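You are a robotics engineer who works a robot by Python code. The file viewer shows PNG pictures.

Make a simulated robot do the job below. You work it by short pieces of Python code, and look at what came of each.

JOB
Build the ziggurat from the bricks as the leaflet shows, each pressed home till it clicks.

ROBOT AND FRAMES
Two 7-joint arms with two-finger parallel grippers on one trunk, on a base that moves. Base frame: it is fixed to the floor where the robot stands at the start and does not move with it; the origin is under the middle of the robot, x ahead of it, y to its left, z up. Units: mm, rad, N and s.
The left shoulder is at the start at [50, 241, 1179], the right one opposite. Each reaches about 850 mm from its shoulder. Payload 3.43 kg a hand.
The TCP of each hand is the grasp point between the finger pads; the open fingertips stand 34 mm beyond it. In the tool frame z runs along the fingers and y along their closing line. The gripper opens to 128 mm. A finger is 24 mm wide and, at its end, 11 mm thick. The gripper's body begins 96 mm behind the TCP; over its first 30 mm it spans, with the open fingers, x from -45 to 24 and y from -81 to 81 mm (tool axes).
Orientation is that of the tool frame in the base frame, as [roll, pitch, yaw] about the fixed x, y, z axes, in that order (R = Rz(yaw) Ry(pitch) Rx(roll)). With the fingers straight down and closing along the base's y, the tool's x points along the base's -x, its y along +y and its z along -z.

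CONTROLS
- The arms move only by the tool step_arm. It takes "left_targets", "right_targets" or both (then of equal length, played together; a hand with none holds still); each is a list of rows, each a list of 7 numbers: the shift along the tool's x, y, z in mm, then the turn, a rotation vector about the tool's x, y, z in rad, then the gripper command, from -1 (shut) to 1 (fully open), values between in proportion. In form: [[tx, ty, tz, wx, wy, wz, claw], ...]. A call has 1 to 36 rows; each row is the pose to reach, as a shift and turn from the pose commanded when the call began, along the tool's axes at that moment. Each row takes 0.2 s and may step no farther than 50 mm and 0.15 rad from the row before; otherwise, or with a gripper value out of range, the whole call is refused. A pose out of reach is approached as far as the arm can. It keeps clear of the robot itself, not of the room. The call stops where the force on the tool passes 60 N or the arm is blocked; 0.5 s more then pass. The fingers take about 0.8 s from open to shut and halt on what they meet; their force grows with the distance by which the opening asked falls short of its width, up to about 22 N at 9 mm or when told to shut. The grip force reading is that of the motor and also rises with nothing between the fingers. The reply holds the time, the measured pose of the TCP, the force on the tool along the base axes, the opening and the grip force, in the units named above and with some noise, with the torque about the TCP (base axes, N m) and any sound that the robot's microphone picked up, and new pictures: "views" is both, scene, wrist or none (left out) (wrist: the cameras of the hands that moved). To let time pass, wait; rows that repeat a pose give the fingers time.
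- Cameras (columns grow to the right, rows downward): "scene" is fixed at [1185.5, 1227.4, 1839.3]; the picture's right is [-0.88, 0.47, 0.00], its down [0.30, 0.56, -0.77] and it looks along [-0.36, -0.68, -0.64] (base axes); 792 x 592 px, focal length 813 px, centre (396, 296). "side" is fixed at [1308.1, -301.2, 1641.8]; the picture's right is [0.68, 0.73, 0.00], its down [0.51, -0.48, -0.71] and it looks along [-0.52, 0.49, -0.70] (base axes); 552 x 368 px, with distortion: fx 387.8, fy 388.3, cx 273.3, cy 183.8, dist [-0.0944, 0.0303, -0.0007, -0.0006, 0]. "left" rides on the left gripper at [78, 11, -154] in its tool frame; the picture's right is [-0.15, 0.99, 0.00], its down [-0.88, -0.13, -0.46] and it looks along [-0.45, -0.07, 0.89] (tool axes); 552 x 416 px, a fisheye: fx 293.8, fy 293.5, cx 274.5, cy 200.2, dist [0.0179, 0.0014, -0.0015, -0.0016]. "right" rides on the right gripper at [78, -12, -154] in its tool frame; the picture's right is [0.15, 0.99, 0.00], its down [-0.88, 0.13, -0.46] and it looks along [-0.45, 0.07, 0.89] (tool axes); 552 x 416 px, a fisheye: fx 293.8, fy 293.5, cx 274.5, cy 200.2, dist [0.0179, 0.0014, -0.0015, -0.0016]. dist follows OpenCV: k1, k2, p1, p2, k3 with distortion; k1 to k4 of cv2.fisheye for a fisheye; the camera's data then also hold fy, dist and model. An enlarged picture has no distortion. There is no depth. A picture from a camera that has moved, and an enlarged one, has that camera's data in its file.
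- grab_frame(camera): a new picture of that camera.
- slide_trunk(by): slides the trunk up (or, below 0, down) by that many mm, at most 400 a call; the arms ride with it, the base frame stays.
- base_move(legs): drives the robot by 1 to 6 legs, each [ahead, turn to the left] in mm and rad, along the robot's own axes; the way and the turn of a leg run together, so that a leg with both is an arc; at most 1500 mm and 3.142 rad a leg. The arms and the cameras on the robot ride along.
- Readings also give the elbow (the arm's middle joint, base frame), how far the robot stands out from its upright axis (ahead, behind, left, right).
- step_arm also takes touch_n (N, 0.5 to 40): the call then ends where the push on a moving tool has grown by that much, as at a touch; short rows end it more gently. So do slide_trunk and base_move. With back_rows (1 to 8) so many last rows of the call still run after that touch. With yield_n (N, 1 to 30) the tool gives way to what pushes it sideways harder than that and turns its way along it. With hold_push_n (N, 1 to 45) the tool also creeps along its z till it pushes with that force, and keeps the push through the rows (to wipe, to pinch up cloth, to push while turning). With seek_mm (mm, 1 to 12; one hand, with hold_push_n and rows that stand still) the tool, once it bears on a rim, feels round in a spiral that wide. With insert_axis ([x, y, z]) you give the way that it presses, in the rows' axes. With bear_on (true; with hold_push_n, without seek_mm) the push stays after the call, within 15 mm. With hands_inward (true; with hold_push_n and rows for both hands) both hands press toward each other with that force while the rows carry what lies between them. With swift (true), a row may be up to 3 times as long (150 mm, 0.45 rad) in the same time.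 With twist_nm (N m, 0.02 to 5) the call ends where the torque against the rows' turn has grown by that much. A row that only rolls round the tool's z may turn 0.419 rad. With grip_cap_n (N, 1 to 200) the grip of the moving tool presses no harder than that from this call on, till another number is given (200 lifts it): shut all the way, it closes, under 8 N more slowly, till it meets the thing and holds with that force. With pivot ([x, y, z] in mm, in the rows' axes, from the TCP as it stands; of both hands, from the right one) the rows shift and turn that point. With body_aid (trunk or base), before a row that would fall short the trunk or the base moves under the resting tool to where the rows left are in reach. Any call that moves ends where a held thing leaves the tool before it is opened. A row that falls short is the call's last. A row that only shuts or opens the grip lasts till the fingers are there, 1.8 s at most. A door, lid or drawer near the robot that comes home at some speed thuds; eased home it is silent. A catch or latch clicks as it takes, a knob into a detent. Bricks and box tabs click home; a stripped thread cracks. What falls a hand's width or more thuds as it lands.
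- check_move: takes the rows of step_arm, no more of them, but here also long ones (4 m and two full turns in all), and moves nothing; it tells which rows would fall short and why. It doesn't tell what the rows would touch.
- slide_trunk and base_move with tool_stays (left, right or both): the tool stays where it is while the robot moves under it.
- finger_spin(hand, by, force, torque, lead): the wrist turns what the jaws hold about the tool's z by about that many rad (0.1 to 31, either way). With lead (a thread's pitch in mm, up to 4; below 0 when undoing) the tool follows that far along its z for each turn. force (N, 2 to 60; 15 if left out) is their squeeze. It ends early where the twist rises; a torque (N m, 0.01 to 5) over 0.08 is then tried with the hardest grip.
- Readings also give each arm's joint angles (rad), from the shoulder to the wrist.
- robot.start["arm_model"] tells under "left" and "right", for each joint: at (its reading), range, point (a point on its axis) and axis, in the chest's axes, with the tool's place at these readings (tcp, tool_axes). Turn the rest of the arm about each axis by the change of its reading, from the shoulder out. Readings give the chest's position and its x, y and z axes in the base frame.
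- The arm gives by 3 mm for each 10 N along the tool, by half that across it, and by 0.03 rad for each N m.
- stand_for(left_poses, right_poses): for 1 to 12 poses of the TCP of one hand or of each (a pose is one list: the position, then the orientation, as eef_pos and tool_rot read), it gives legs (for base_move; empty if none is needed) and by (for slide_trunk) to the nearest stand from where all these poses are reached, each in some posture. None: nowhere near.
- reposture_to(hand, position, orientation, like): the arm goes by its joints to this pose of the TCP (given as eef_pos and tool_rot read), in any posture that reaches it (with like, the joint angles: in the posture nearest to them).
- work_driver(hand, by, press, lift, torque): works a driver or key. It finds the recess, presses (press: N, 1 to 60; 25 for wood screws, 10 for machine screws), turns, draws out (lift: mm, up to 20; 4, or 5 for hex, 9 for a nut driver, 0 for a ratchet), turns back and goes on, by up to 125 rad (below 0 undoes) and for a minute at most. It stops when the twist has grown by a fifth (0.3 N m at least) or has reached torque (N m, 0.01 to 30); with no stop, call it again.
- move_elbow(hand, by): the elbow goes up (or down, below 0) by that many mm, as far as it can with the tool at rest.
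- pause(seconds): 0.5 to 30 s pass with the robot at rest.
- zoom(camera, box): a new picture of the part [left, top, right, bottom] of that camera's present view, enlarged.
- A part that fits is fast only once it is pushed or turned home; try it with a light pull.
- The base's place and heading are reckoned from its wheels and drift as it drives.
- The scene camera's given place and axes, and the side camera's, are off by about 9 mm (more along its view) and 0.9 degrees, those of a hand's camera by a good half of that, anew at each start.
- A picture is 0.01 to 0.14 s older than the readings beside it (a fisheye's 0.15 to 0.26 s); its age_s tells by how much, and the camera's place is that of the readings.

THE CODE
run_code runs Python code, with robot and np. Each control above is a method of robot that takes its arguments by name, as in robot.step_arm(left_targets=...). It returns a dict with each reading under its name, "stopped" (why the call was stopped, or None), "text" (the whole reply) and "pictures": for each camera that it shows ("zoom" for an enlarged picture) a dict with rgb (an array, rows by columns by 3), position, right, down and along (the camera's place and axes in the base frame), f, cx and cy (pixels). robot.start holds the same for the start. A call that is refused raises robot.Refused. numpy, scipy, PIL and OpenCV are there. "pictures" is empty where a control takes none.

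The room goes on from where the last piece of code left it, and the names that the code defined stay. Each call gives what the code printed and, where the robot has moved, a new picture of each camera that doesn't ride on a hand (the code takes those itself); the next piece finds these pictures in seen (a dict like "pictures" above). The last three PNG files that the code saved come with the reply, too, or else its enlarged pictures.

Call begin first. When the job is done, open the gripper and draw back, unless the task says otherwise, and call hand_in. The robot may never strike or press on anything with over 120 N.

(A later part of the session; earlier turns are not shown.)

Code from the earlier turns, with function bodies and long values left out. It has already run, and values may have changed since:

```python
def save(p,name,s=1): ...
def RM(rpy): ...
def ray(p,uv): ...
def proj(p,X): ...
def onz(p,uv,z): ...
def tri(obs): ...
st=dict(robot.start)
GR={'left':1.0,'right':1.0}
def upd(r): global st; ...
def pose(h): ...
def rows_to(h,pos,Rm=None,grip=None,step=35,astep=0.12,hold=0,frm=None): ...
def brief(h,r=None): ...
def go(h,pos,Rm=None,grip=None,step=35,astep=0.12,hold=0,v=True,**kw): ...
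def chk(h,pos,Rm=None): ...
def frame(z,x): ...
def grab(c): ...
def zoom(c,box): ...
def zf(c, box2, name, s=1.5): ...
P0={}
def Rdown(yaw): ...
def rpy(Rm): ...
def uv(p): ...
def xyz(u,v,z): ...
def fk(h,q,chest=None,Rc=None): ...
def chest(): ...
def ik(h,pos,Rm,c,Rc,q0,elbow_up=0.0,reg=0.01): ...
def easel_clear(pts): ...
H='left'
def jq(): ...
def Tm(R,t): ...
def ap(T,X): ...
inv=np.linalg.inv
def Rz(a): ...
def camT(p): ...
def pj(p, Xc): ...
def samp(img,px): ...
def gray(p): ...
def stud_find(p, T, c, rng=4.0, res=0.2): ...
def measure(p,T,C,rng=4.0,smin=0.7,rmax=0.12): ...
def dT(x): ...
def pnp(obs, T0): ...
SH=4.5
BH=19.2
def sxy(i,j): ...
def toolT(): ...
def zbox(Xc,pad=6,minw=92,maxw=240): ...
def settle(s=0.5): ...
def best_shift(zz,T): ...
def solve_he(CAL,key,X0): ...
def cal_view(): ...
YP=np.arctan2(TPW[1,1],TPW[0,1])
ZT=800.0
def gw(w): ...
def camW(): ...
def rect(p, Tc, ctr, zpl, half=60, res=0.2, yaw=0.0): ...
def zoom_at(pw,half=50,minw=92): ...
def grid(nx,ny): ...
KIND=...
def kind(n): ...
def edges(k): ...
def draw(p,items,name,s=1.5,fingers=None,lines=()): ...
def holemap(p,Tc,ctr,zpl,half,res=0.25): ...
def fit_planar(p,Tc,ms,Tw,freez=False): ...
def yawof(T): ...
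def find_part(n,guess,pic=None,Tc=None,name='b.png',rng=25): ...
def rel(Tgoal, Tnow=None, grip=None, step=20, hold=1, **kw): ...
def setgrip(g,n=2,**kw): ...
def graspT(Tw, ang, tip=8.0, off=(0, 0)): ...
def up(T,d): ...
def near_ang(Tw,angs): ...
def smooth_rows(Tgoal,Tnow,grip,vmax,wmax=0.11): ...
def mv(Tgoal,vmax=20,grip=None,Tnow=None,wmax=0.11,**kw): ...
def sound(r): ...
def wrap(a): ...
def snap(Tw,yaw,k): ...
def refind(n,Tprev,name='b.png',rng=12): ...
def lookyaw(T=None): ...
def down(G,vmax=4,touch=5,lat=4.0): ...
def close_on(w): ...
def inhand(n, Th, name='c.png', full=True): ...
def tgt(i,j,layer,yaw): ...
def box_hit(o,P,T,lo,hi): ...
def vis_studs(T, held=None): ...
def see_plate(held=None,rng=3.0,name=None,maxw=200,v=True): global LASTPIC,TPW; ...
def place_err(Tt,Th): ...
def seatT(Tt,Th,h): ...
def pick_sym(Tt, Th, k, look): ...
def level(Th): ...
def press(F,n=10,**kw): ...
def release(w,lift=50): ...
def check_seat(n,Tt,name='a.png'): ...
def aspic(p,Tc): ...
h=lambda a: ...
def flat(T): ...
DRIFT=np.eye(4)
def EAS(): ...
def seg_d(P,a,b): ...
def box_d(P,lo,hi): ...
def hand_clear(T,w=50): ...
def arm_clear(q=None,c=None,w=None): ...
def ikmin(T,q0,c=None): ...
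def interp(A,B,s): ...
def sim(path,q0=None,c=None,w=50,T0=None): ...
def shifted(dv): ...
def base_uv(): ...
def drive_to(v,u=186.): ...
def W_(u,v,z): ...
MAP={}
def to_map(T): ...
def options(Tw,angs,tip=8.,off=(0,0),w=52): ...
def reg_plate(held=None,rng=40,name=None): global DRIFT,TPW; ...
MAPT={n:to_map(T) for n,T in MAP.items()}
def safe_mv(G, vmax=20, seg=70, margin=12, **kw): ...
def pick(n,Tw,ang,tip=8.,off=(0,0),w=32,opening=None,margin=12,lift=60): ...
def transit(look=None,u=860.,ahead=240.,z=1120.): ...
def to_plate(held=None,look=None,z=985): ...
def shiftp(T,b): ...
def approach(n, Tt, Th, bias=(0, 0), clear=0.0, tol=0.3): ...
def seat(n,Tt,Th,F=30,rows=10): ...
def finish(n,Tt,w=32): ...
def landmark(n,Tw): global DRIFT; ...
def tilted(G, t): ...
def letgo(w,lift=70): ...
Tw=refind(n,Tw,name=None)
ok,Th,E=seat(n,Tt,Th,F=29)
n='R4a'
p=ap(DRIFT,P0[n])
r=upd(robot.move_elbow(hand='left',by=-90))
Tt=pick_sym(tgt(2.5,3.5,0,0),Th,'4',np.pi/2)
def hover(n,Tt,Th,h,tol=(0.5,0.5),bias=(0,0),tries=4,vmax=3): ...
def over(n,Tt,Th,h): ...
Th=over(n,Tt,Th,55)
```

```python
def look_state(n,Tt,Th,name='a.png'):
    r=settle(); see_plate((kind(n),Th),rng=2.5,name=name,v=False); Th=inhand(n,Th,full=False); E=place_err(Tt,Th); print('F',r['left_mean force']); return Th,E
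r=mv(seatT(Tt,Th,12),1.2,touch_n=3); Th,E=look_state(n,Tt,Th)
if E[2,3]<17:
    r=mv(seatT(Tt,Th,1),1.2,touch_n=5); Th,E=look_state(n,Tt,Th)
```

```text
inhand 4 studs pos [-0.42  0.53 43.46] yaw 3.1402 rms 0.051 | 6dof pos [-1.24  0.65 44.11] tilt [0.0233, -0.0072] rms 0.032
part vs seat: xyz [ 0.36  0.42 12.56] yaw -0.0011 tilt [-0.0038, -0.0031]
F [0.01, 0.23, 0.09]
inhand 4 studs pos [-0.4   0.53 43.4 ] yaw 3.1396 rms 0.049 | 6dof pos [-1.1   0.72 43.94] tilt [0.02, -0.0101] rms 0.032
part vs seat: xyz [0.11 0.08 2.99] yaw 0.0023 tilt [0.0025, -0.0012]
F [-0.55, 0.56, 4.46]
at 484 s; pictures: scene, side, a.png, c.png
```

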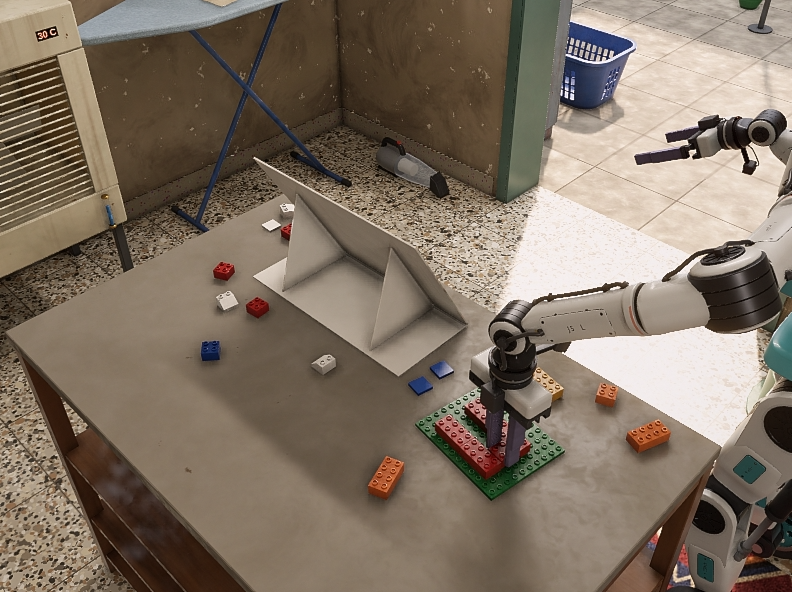

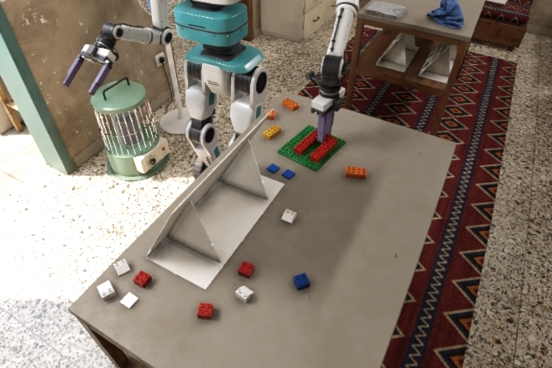

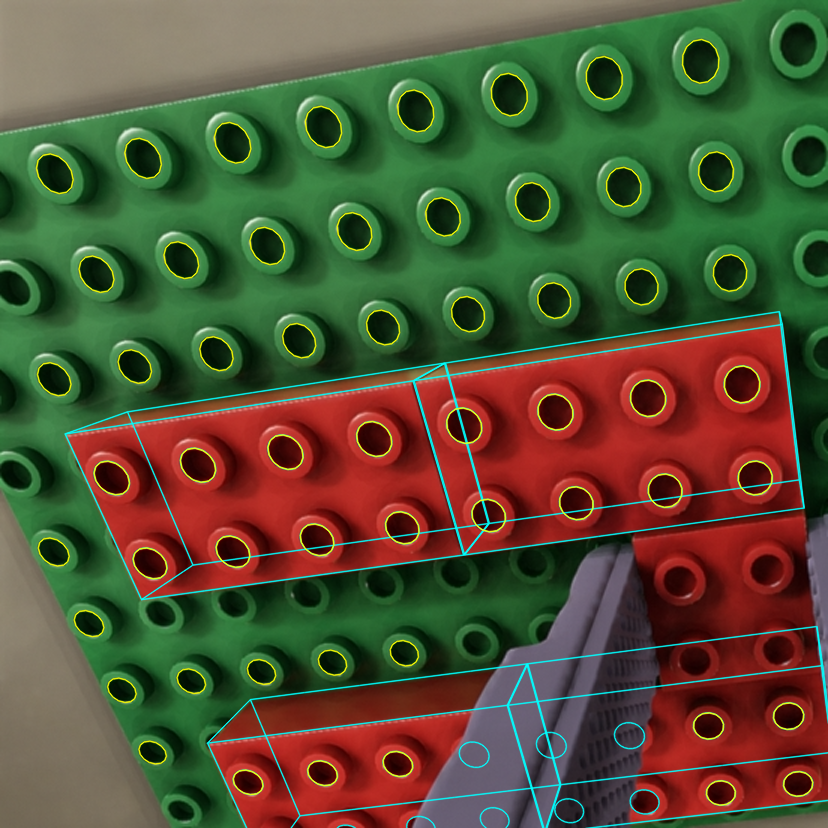

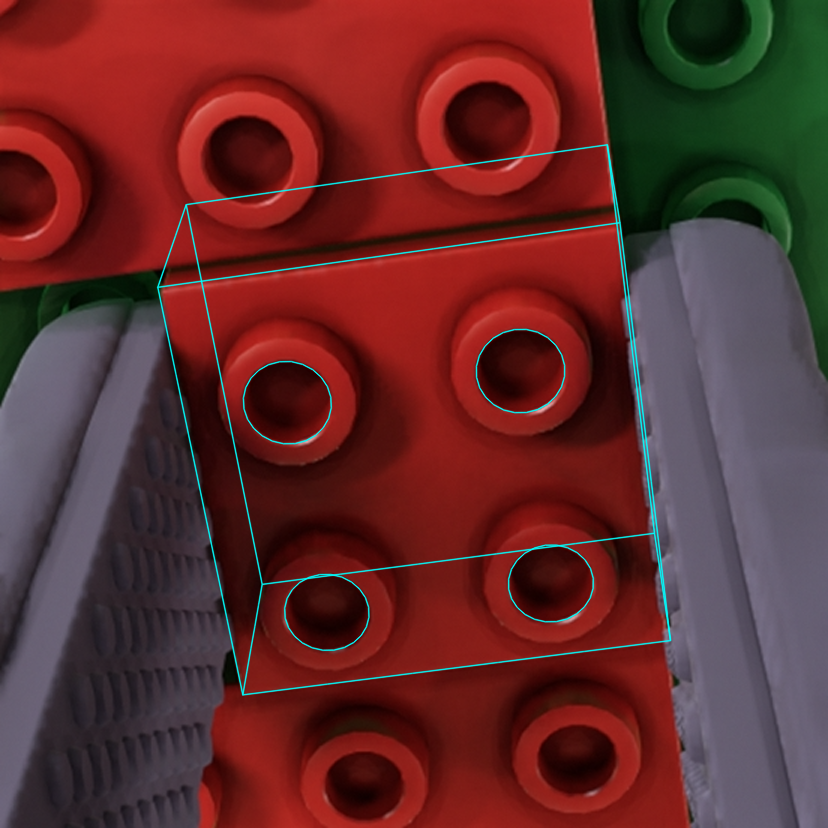

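```python
ok,Th,E=seat(n,Tt,Th,F=20)
assert ok and abs(E[2,3])<0.9
finish(n,Tt)
transit(); setgrip(gw(100),4); drive_to(-40); settle(); jq(); print(arm_clear())
n='R4b'; MAP[n]=find_part(n,(DRIFT@MAPT[n])[:3,3],name=None); landmark(n,MAP[n])
options(MAP[n],[0,np.pi/2,np.pi,-np.pi/2])
```

```text
>> heard: click
left t 486.2 pos [660.7, 534.3, 850.4] rot [3.142, -0.001, -3.032] F [-2.2, 2.7, 21.3] w 30.8 gf 21.4 stopped: None
mean [-1.64, 1.72, 16.81] tq [0.05, 0.12, -0.04]
inhand 4 studs pos [-0.37  0.53 43.28] yaw 3.1399 rms 0.045 | 6dof pos [-0.97  0.77 43.75] tilt [0.0174, -0.0116] rms 0.029
part vs seat: xyz [ 0.09  0.03 -0.01] yaw 0.0027 tilt [0.0011, -0.0003]
unloaded [0.52, -0.21, 5.62]
left t 492.5 pos [658.4, 533.8, 847.7] rot [3.142, -0.001, -3.032] F [-0.9, 0.7, -1.4] w 41.0 gf 0.0 stopped: None
plate: 78/86 studs (0 out) rms 0.033 shift [ 0.32 -0.82  0.8 ] dyaw 0.0004 tilt [-0.0004, 0.0009]
seat R4a 4 studs: offset [ 0.17 -0.02 -0.35] yaw -0.0008 rms 0.002 stud heights [0.18 0.26 0.08 0.14]
base (array([183.85, -49.07]), np.float64(0.0027673211683927335)) None
q [0.571, 1.782, -0.393, 1.264, 1.688, -1.806, -0.541] elbow [ 712. -103. 1284.] chest [177.3, 10.0, 1226.0]
{'upper': 144, 'fore': 160, 'fing': 68, 'body': 154, 'cam': 215, 'wrist': 204}
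R4b studs 4 / 4 pos [851.8  -25.22 800.  ] uv [ 800.92 -291.09] yaw -2.7848 rms 0.022 | free z 801.11 0.005
drift by R4b [  0.71 -11.23]
ang 0.00 look -3.10 [ 0.93  1.83 -1.62  1.58  1.76 -0.9  -1.81] 0.0 {'upper': 125, 'fore': 39, 'fing': 57, 'body': 49, 'cam': 120, 'wrist': 41} [ 717.  -69. 1262.]
ang 1.57 look -1.53 [ 0.84  1.83 -1.56  1.58  1.79 -0.87 -0.25] 0.2 {'upper': 129, 'fore': 39, 'fing': 25, 'body': 15, 'cam': 77, 'wrist': 41} [ 717.  -73. 1267.]
ang 3.14 look 0.04 [ 0.71  1.83 -1.47  1.58  1.83 -0.84  1.31] 0.0 {'upper': 135, 'fore': 40, 'fing': 57, 'body': 67, 'cam': 0, 'wrist': 41} [ 716.  -79. 1274.]
ang -1.57 look 1.61 [ 0.13  1.9  -1.08  1.79  1.59 -0.61 -2.95] 80.0 {'upper': 92, 'fore': -14, 'fing': 0, 'body': 0, 'cam': 2, 'wrist': -19} [ 710. -116. 1309.]
at 511 s; pictures: scene, side, c.png, a.png
```

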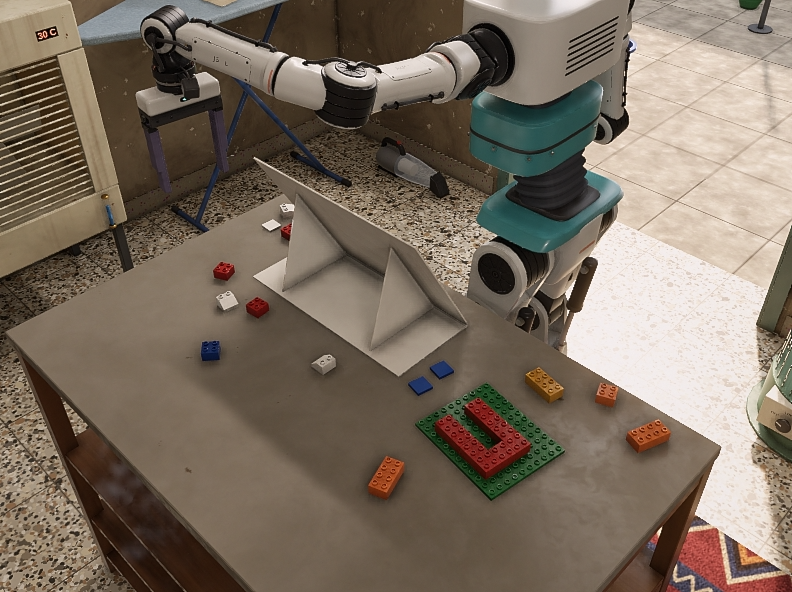

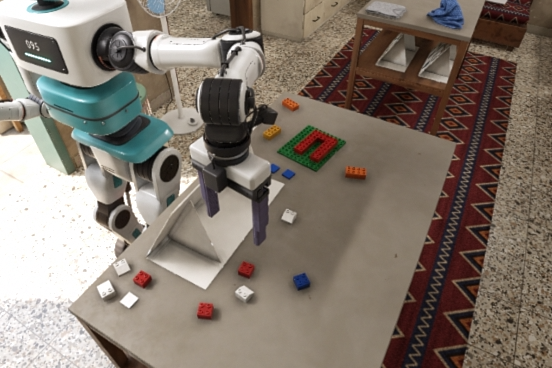

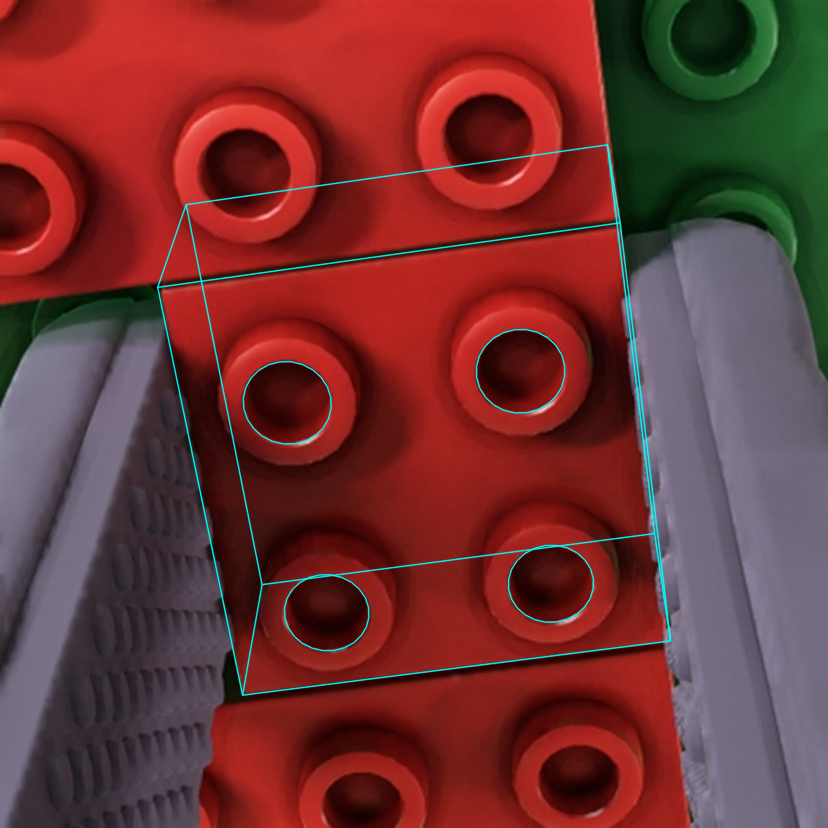

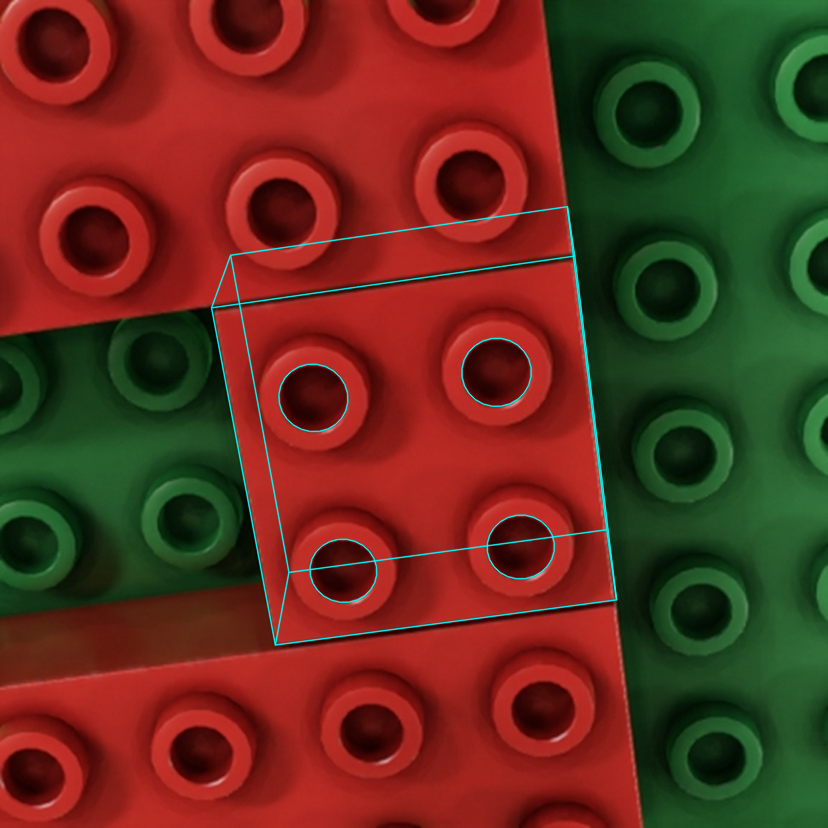

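```python
def finger_room(G,w,others):
    out={}
    F=np.array([[x,s*(w/2+y),34] for s in(-1,1) for x in np.linspace(-12,12,9) for y in(0,5.5,11)]); Fw=ap(G,F)
    for m,T in others.items():
        K=KIND[kind(m)]; P=ap(inv(T),Fw); P[:,2]=0; out[m]=round(box_d(P,[-K['L']/2,-16,-1],[K['L']/2,16,1]),1)
    return out
MAP['Sb']=find_part('Sb',(DRIFT@MAPT['Sb'])[:3,3],name=None)
fr=finger_room(graspT(MAP[n],0),44,{'Sb':MAP['Sb']}); print(fr); assert fr['Sb']>5
safe_mv(Tm(graspT(MAP[n],0)[:3,:3],W_(860,-258,1120)),25)
Th=pick(n,MAP[n],0,tip=9,opening=44)
```

```text
Sb studs 2 / 2 pos [896.01 -72.85 800.  ] uv [ 827.96 -350.17] yaw -1.4652 rms 0.003 | free z 799.78 0.0
{'Sb': np.float64(7.7)}
{'upper': 146, 'fore': 66, 'fing': 73, 'body': 48, 'cam': 119, 'wrist': 40}
R4b studs 4 / 4 pos [850.06 -26.95 800.  ] uv [ 798.72 -292.19] yaw 1.9294 rms 0.022 | free z 800.6 0.007
R4b studs 4 / 4 pos [851.2  -26.96 800.  ] uv [ 799.8  -292.55] yaw -1.2134 rms 0.027 | free z 799.81 0.026
R4b studs 4 / 4 pos [851.89 -27.66 800.  ] uv [ 800.24 -293.43] yaw 0.3559 rms 0.074 | free z 798.66 0.039
before closing [ 0.42  0.41 42.5 ] {'upper': 128, 'fore': 38, 'fing': 55, 'body': 63, 'cam': 120, 'wrist': 40}
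q [0.89, 1.84, -1.597, 1.595, 1.773, -0.885, -1.815] elbow [ 718.  -70. 1266.] chest [177.4, 9.8, 1226.0]
left t 533.3 pos [851.4, -27.2, 842.5] rot [3.138, 0.005, 0.354] F [0.8, -0.3, 0.0] w 30.8 gf 21.3 stopped: None
inhand 4 studs pos [-0.21  0.59 43.54] yaw 3.1391 rms 0.051 | 6dof pos [-1.35  0.61 44.46] tilt [0.0319, -0.0045] rms 0.005
at 536 s; pictures: scene, side, b.png, c.png
```

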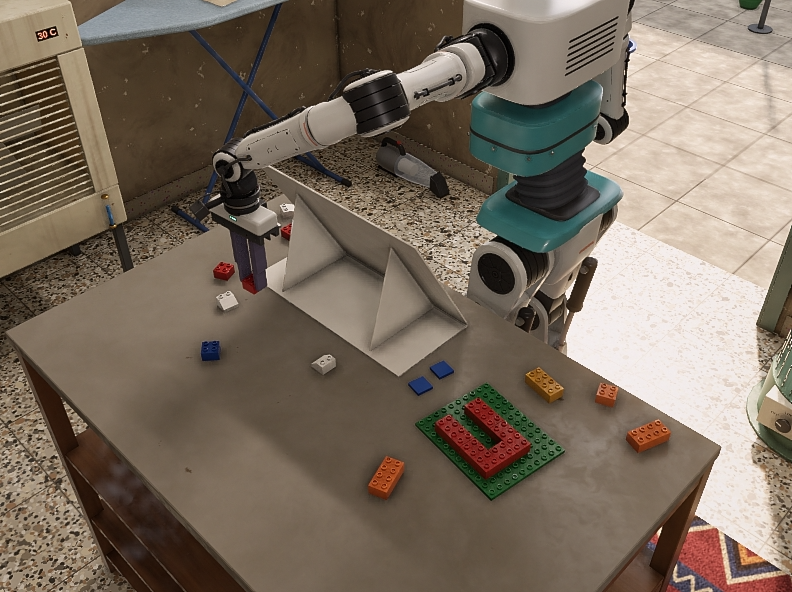

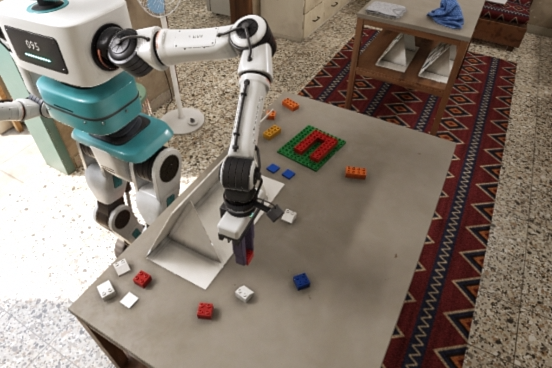

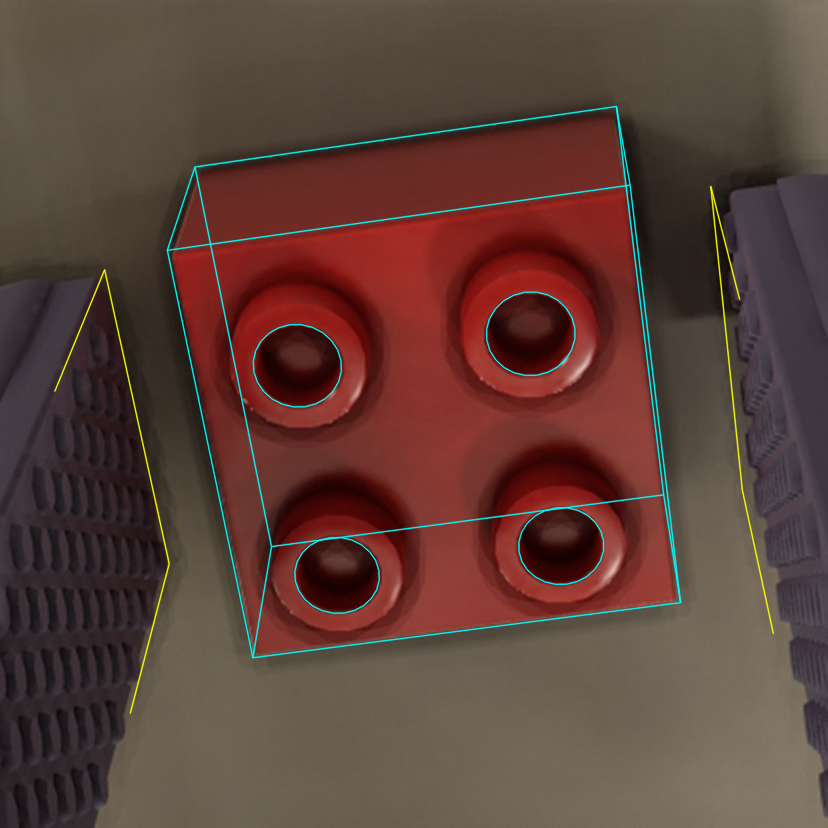

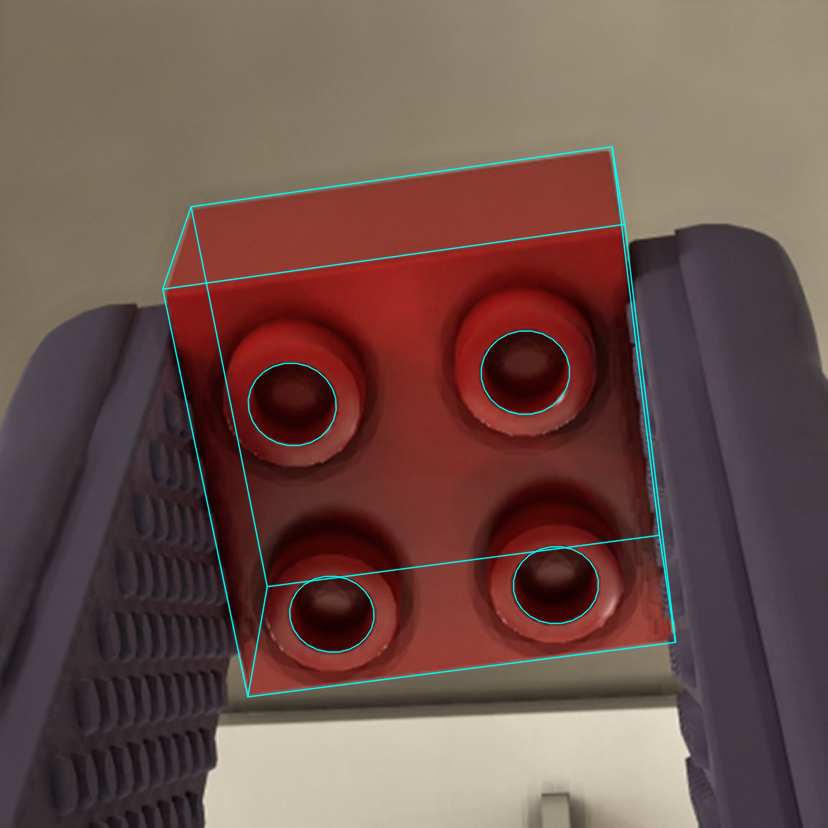

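```python
safe_mv(Tm(toolT()[:3,:3],W_(860,-258,960)),15)
transit(); to_plate(('4',Th),look=YP)
Tt=pick_sym(tgt(8.5,3.5,0,0),Th,'4',np.pi/2)
def slot_in(n,Tt,Th,tol=(0.5,0.25),bias=(0,0)):
    Th=over(n,Tt,Th,55); hover(n,Tt,Th,28,tol=(1,1),vmax=5,bias=bias); hover(n,Tt,Th,21.5,tol=tol,bias=bias)
    r=mv(seatT(shiftp(Tt,np.array(bias,float)),Th,9),1.2,touch_n=3); Th,E=look_state(n,Tt,Th)
    if E[2,3]<12:
        if np.any(bias): hover(n,Tt,Th,6.5,tol=(.5,.5),vmax=1)
        r=mv(seatT(Tt,Th,1),1.2,touch_n=5); Th,E=look_state(n,Tt,Th)
    jq(); return Th,E
Th,E=slot_in(n,Tt,Th)
```

```text
base (array([180.99, 607.55]), np.float64(-0.007232678831607053)) None
register: shift [ -2.44 -15.31] score 70 next 48 holes 112
plate: 103/104 studs (0 out) rms 0.039 shift [ 0.53  0.1  -2.65] dyaw -0.0201 tilt [-0.0008, -0.0008]
base (array([182.77, 599.9 ]), np.float64(0.010412661834921622))
inhand 4 studs pos [-0.26  0.53 43.92] yaw 3.1388 rms 0.038 | 6dof pos [-0.92  0.63 44.45] tilt [0.0185, -0.006] rms 0.022
part vs seat: xyz [-0.79  0.5  27.87] yaw -0.0015 tilt [0.0013, -0.0056]
part vs seat: xyz [ 0.21 -0.05 21.81] yaw -0.0012 tilt [-0.006, -0.0007]
inhand 4 studs pos [-0.29  0.53 43.95] yaw 3.1389 rms 0.041 | 6dof pos [-1.02  0.57 44.54] tilt [0.0203, -0.0036] rms 0.024
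part vs seat: xyz [ 0.07 -0.83  9.02] yaw 0.0079 tilt [-0.0007, 0.0067]
F [0.18, -0.37, 0.31]
inhand 4 studs pos [-0.27  0.56 43.87] yaw 3.1379 rms 0.043 | 6dof pos [-0.99  0.63 44.46] tilt [0.0206, -0.0052] rms 0.025
part vs seat: xyz [0.26 0.16 3.05] yaw -0.0022 tilt [-0.0025, -0.0046]
F [0.03, 1.37, 4.41]
q [0.468, 1.4, -0.726, 1.365, 1.466, -1.299, 1.293] elbow [ 732.  474. 1172.] chest [-2.7, 627.5, 1225.2]
at 572 s; pictures: scene, side, a.png, c.png
```

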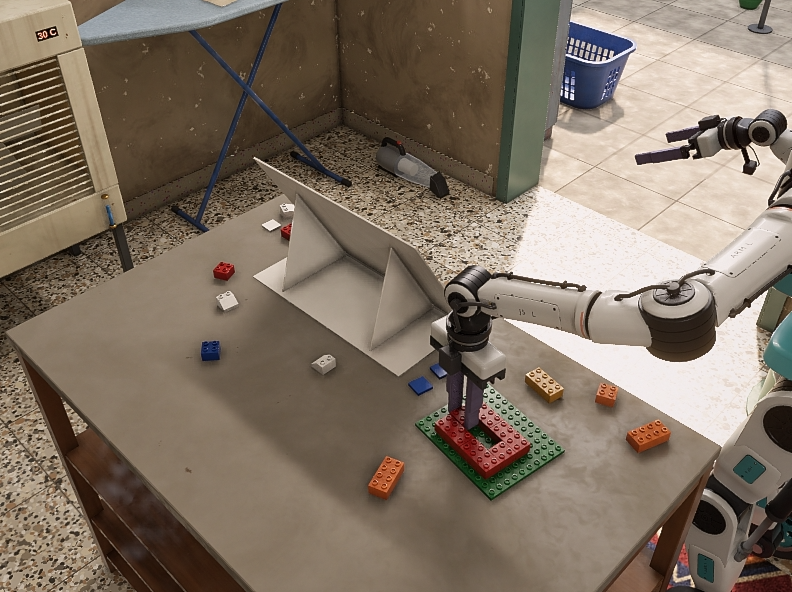

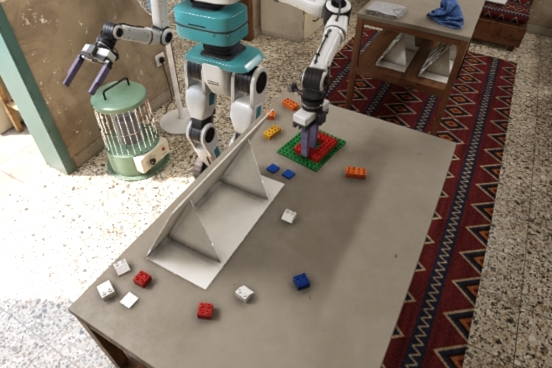

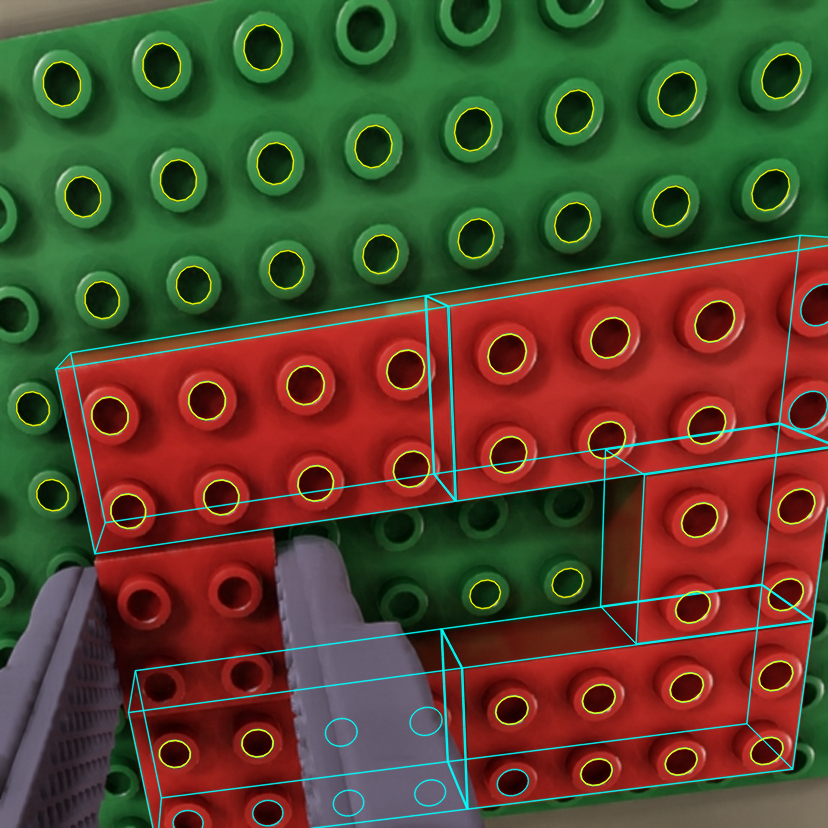

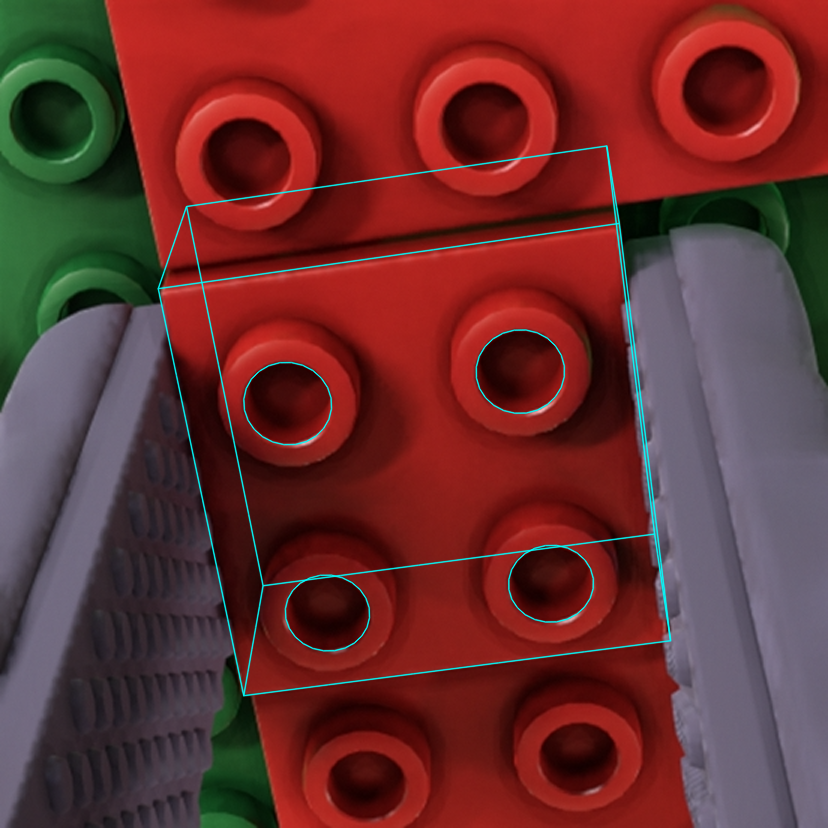

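```python
ok,Th,E=seat(n,Tt,Th,F=20)
assert ok and abs(E[2,3])<0.9
finish(n,Tt)
transit(); setgrip(gw(100),4); drive_to(220); settle(); jq(); print(arm_clear())
n='Sa'; MAP[n]=find_part(n,(DRIFT@MAPT[n])[:3,3],name=None); landmark(n,MAP[n])
options(MAP[n],[0,np.pi])
Th=pick(n,MAP[n],np.pi,tip=8,off=(0.5,0))
```

```text
>> heard: click
left t 574.6 pos [668.1, 421.2, 850.6] rot [3.138, 0.001, -3.058] F [-2.2, 2.6, 19.3] w 30.8 gf 21.7 stopped: None
mean [-2.16, 2.62, 16.89] tq [0.13, 0.15, 0.02]
inhand 4 studs pos [-0.28  0.55 43.88] yaw 3.1380 rms 0.046 | 6dof pos [-1.08  0.61 44.52] tilt [0.0226, -0.005] rms 0.027
part vs seat: xyz [ 0.27  0.11 -0.28] yaw -0.0018 tilt [-0.0034, -0.0033]
unloaded [-0.88, -0.21, 5.22]
left t 580.9 pos [668.5, 421.4, 846.9] rot [3.135, -0.007, -3.058] F [0.2, -0.4, 0.9] w 40.9 gf 0.0 stopped: None
plate: 82/92 studs (0 out) rms 0.035 shift [ 0.44  0.6  -0.58] dyaw 0.0008 tilt [0.0012, -0.001]
seat R4b 4 studs: offset [ 0.11  0.03 -0.02] yaw -0.0047 rms 0.003 stud heights [0.16 0.49 0.17 0.39]
Traceback (most recent call last):
  File "code61", line 4, in <module>
    transit(); setgrip(gw(100),4); drive_to(220); settle(); jq(); print(arm_clear())
    ~~~~~~~^^
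  File "code45", line 5, in transit
    safe_mv(Tm(Rdown(look),W_(u,v0-50-ahead,z)),30,margin=5)
    ~~~~~~~^^^^^^^^^^^^^^^^^^^^^^^^^^^^^^^^^^^^^^^^^^^^^^^^^
  File "code44", line 30, in safe_mv
    q,e,wst,el=sim([G],w=w); assert e<4 and min(wst.values())>=margin,('plan',e,wst)
                                    ^^^^^^^^^^^^^^^^^^^^^^^^^^^^^^^^^
AssertionError: ('plan', np.float64(23.6), {'upper': 406, 'fore': 280, 'fing': 124, 'body': 172, 'cam': 239, 'wrist': 225})
at 592 s; pictures: scene, side, c.png, a.png
```

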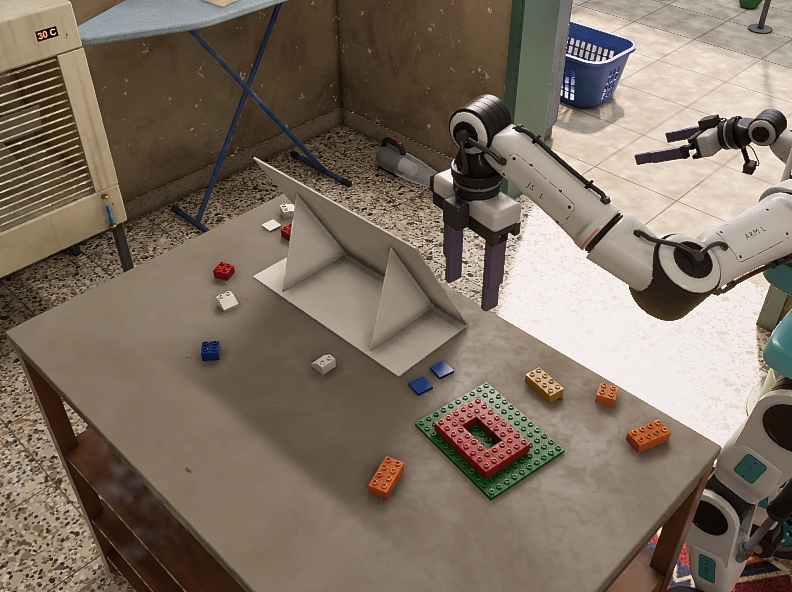

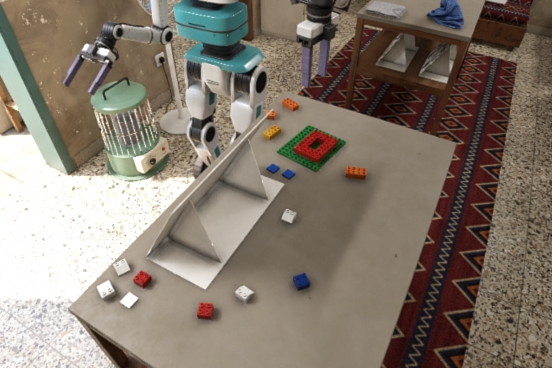

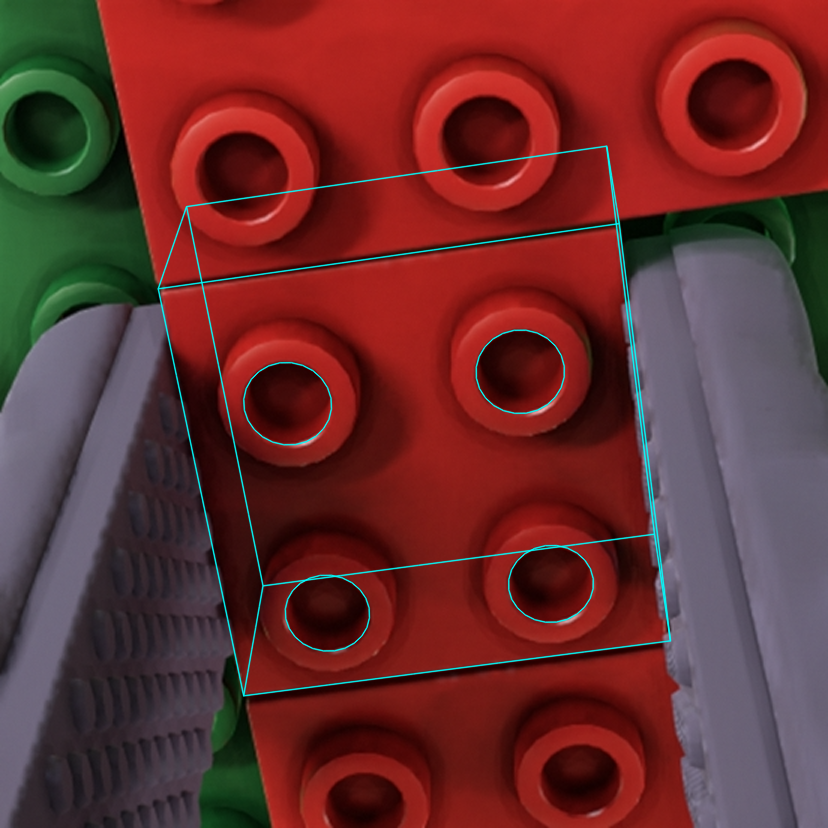

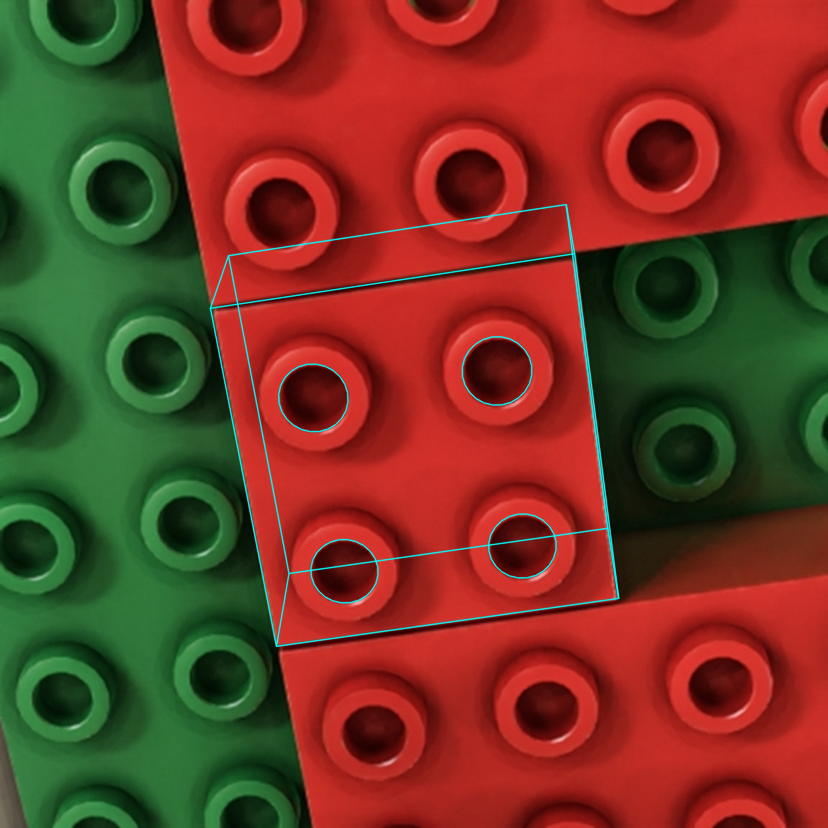

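```python
def elbow_to(z):
    d=z-st['left_elbow'][2]
    if abs(d)>25: r=upd(robot.move_elbow(hand='left',by=float(d))); print('elbow',r['stopped'],r['left_elbow'][2])
def transit(look=None,u=860.,ahead=240.,z=1120.):
    T=toolT()
    if st['left_elbow'][2]<1230 and min(arm_clear().values())>60:
        if T[2,3]<950: safe_mv(Tm(T[:3,:3],[*T[:2,3],960]),20,margin=5)
        elbow_to(1300)
    safe_mv(Tm(T[:3,:3],[*T[:2,3],z]),25,margin=5)
    (u0,v0),a=base_uv(); look=YP-np.pi/2+yawof(DRIFT) if look is None else look
    safe_mv(Tm(Rdown(look),W_(u,v0-50-ahead,z)),30,margin=5)
jq(); elbow_to(1330); jq()
transit(); setgrip(gw(100),4); drive_to(220); settle(); jq(); print(arm_clear())
n='Sa'; MAP[n]=find_part(n,(DRIFT@MAPT[n])[:3,3],name=None); landmark(n,MAP[n])
options(MAP[n],[0,np.pi])
Th=pick(n,MAP[n],np.pi,tip=8,off=(0.5,0))
```

```text
q [1.456, 1.431, -1.002, 1.367, 1.457, -2.021, 1.292] elbow [ 735.  458. 1230.] chest [-3.3, 628.2, 1225.5]
elbow None 1278.0
q [2.655, 1.405, -2.41, 1.368, 1.672, -1.84, 1.293] elbow [ 734.  475. 1278.] chest [-1.7, 627.8, 1226.1]
Traceback (most recent call last):
  File "code62", line 13, in <module>
    transit(); setgrip(gw(100),4); drive_to(220); settle(); jq(); print(arm_clear())
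    ~~~~~~~^^
  File "code62", line 11, in transit
    safe_mv(Tm(Rdown(look),W_(u,v0-50-ahead,z)),30,margin=5)
    ~~~~~~~^^^^^^^^^^^^^^^^^^^^^^^^^^^^^^^^^^^^^^^^^^^^^^^^^
  File "code44", line 30, in safe_mv
    q,e,wst,el=sim([G],w=w); assert e<4 and min(wst.values())>=margin,('plan',e,wst)
                                    ^^^^^^^^^^^^^^^^^^^^^^^^^^^^^^^^^
AssertionError: ('plan', np.float64(24.7), {'upper': 420, 'fore': 280, 'fing': 124, 'body': 172, 'cam': 239, 'wrist': 225})
at 595 s; pictures: scene, side
```

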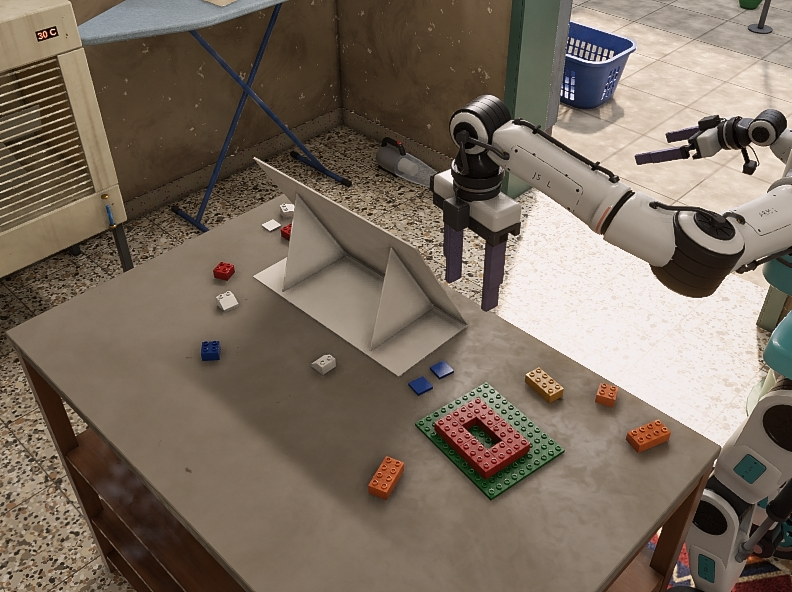

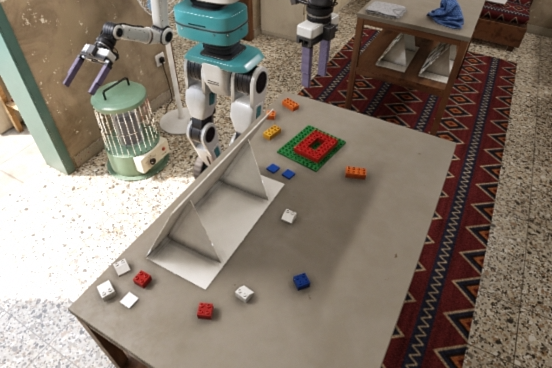

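```python
QHOME=np.array([0.35,1.97,-0.46,1.28,1.95,-1.62,-0.6])
def repost(G,like=QHOME,need=60,zmin=960):
    q1,e=ikmin(G,like); q0=np.array(st['left_joint angles']); c=chest(); worst={}; zs=[]
    for s in np.linspace(0,1,21):
        q=q0+(q1-q0)*s; zs.append(fk('left',q,*c)[0][2])
        for k,v in arm_clear(q,c).items(): worst[k]=min(worst.get(k,999),v)
    print('repost',q1,round(e,1),worst,'z',round(min(zs)),round(max(zs)))
    assert e<1 and min(worst.values())>need and min(zs)>zmin
    r=upd(robot.reposture_to(hand='left',position=[*map(float,G[:3,3])],orientation=rpy(G[:3,:3]),like=[*map(float,q1)])); sound(r); brief(H); jq()
safe_mv(Tm(toolT()[:3,:3],W_(790,260,1130)),25); jq()
repost(Tm(Rdown(YP-np.pi/2+yawof(DRIFT)),W_(860,320,1125)))
```

```text
Traceback (most recent call last):
  File "code63", line 10, in <module>
    safe_mv(Tm(toolT()[:3,:3],W_(790,260,1130)),25); jq()
    ~~~~~~~^^^^^^^^^^^^^^^^^^^^^^^^^^^^^^^^^^^^^^^^
  File "code44", line 30, in safe_mv
    q,e,wst,el=sim([G],w=w); assert e<4 and min(wst.values())>=margin,('plan',e,wst)
                                    ^^^^^^^^^^^^^^^^^^^^^^^^^^^^^^^^^
AssertionError: ('plan', np.float64(4.2), {'upper': 422, 'fore': 287, 'fing': 126, 'body': 177, 'cam': 242, 'wrist': 232})
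at 595 s; pictures: none, as the robot has not moved
```

```python
repost(Tm(Rdown(YP-np.pi/2+yawof(DRIFT)),W_(860,320,1135)),need=70,zmin=1050)
```

```text
repost [ 0.38  2.   -0.47  1.28  1.96 -1.64 -0.64] 0.0 {'upper': 411, 'fore': 231, 'fing': 106, 'body': 121, 'cam': 203, 'wrist': 182} z 1026 1135
Traceback (most recent call last):
  File "code64", line 1, in <module>
    repost(Tm(Rdown(YP-np.pi/2+yawof(DRIFT)),W_(860,320,1135)),need=70,zmin=1050)
    ~~~~~~^^^^^^^^^^^^^^^^^^^^^^^^^^^^^^^^^^^^^^^^^^^^^^^^^^^^^^^^^^^^^^^^^^^^^^^
  File "code63", line 8, in repost
    assert e<1 and min(worst.values())>need and min(zs)>zmin
           ^^^^^^^^^^^^^^^^^^^^^^^^^^^^^^^^^^^^^^^^^^^^^^^^^
AssertionError
at 595 s; pictures: none, as the robot has not moved
```

```python
repost(Tm(Rdown(YP-np.pi/2+yawof(DRIFT)),W_(860,320,1135)),need=70,zmin=1000)
setgrip(gw(100),4); drive_to(220); settle(); jq(); print(arm_clear())
n='Sa'; MAP[n]=find_part(n,(DRIFT@MAPT[n])[:3,3],name=None); landmark(n,MAP[n])
options(MAP[n],[0,np.pi])
Th=pick(n,MAP[n],np.pi,tip=8,off=(0.5,0))
```

```text
repost [ 0.38  2.   -0.47  1.28  1.96 -1.64 -0.64] 0.0 {'upper': 411, 'fore': 231, 'fing': 106, 'body': 121, 'cam': 203, 'wrist': 182} z 1026 1135
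left t 600.0 pos [724.5, 533.9, 1136.0] rot [-3.139, 0.003, 1.656] F [0.9, -0.1, -0.2] w 70.2 gf 0.0 stopped: None
q [0.419, 1.963, -0.45, 1.274, 1.918, -1.674, -0.63] elbow [ 724.  547. 1331.] chest [-2.6, 626.8, 1225.5]
base (array([186.47, 222.53]), np.float64(-0.0005873381650784992)) None
q [0.421, 1.965, -0.452, 1.278, 1.918, -1.672, -0.627] elbow [ 705.  164. 1336.] chest [96.8, 260.6, 1226.6]
{'upper': 211, 'fore': 227, 'fing': 71, 'body': 169, 'cam': 229, 'wrist': 218}
Sa studs 2 / 2 pos [802.43 166.25 800.  ] uv [814.09 -93.8 ] yaw 1.8037 rms 0.005 | free z 800.39 0.0
drift by Sa [ 1.55 -7.17]
ang 0.00 look 1.48 [-0.36  1.88 -0.57  1.7   1.58 -0.59 -2.95] 106.1 {'upper': 158, 'fore': -26, 'fing': 0, 'body': 0, 'cam': 0, 'wrist': -30} [ 707.   91. 1299.]
ang 3.14 look -1.66 [ 0.49  1.69 -1.15  1.38  1.84 -0.96 -0.39] 0.0 {'upper': 139, 'fore': 49, 'fing': 46, 'body': 33, 'cam': 103, 'wrist': 58} [ 721.  137. 1247.]
{'upper': 171, 'fore': 80, 'fing': 61, 'body': 32, 'cam': 102, 'wrist': 57}
Sa studs 2 / 2 pos [801.08 166.26 800.  ] uv [812.81 -93.36] yaw 1.8039 rms 0.002 | free z 800.1 0.0
Sa studs 2 / 2 pos [800.99 166.43 800.  ] uv [812.77 -93.17] yaw 1.804 rms 0.03 | free z 799.01 0.0
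Sa studs 2 / 2 pos [801.07 166.23 800.  ] uv [812.79 -93.39] yaw 1.7792 rms 0.039 | free z 798.86 0.0
before closing [-1.77 -0.13 43.89] {'upper': 143, 'fore': 49, 'fing': 45, 'body': 43, 'cam': 103, 'wrist': 55}
q [0.487, 1.702, -1.148, 1.405, 1.833, -0.953, -0.379] elbow [ 720.  140. 1250.] chest [96.8, 260.5, 1226.6]
left t 622.7 pos [800.9, 167.9, 844.0] rot [3.141, -0.004, 1.804] F [-0.1, 0.1, -0.5] w 30.7 gf 21.6 stopped: None
inhand 2 studs pos [-1.69  0.53 44.67] yaw 0.0016 rms 0.000
at 626 s; pictures: scene, side, b.png, c.png
```

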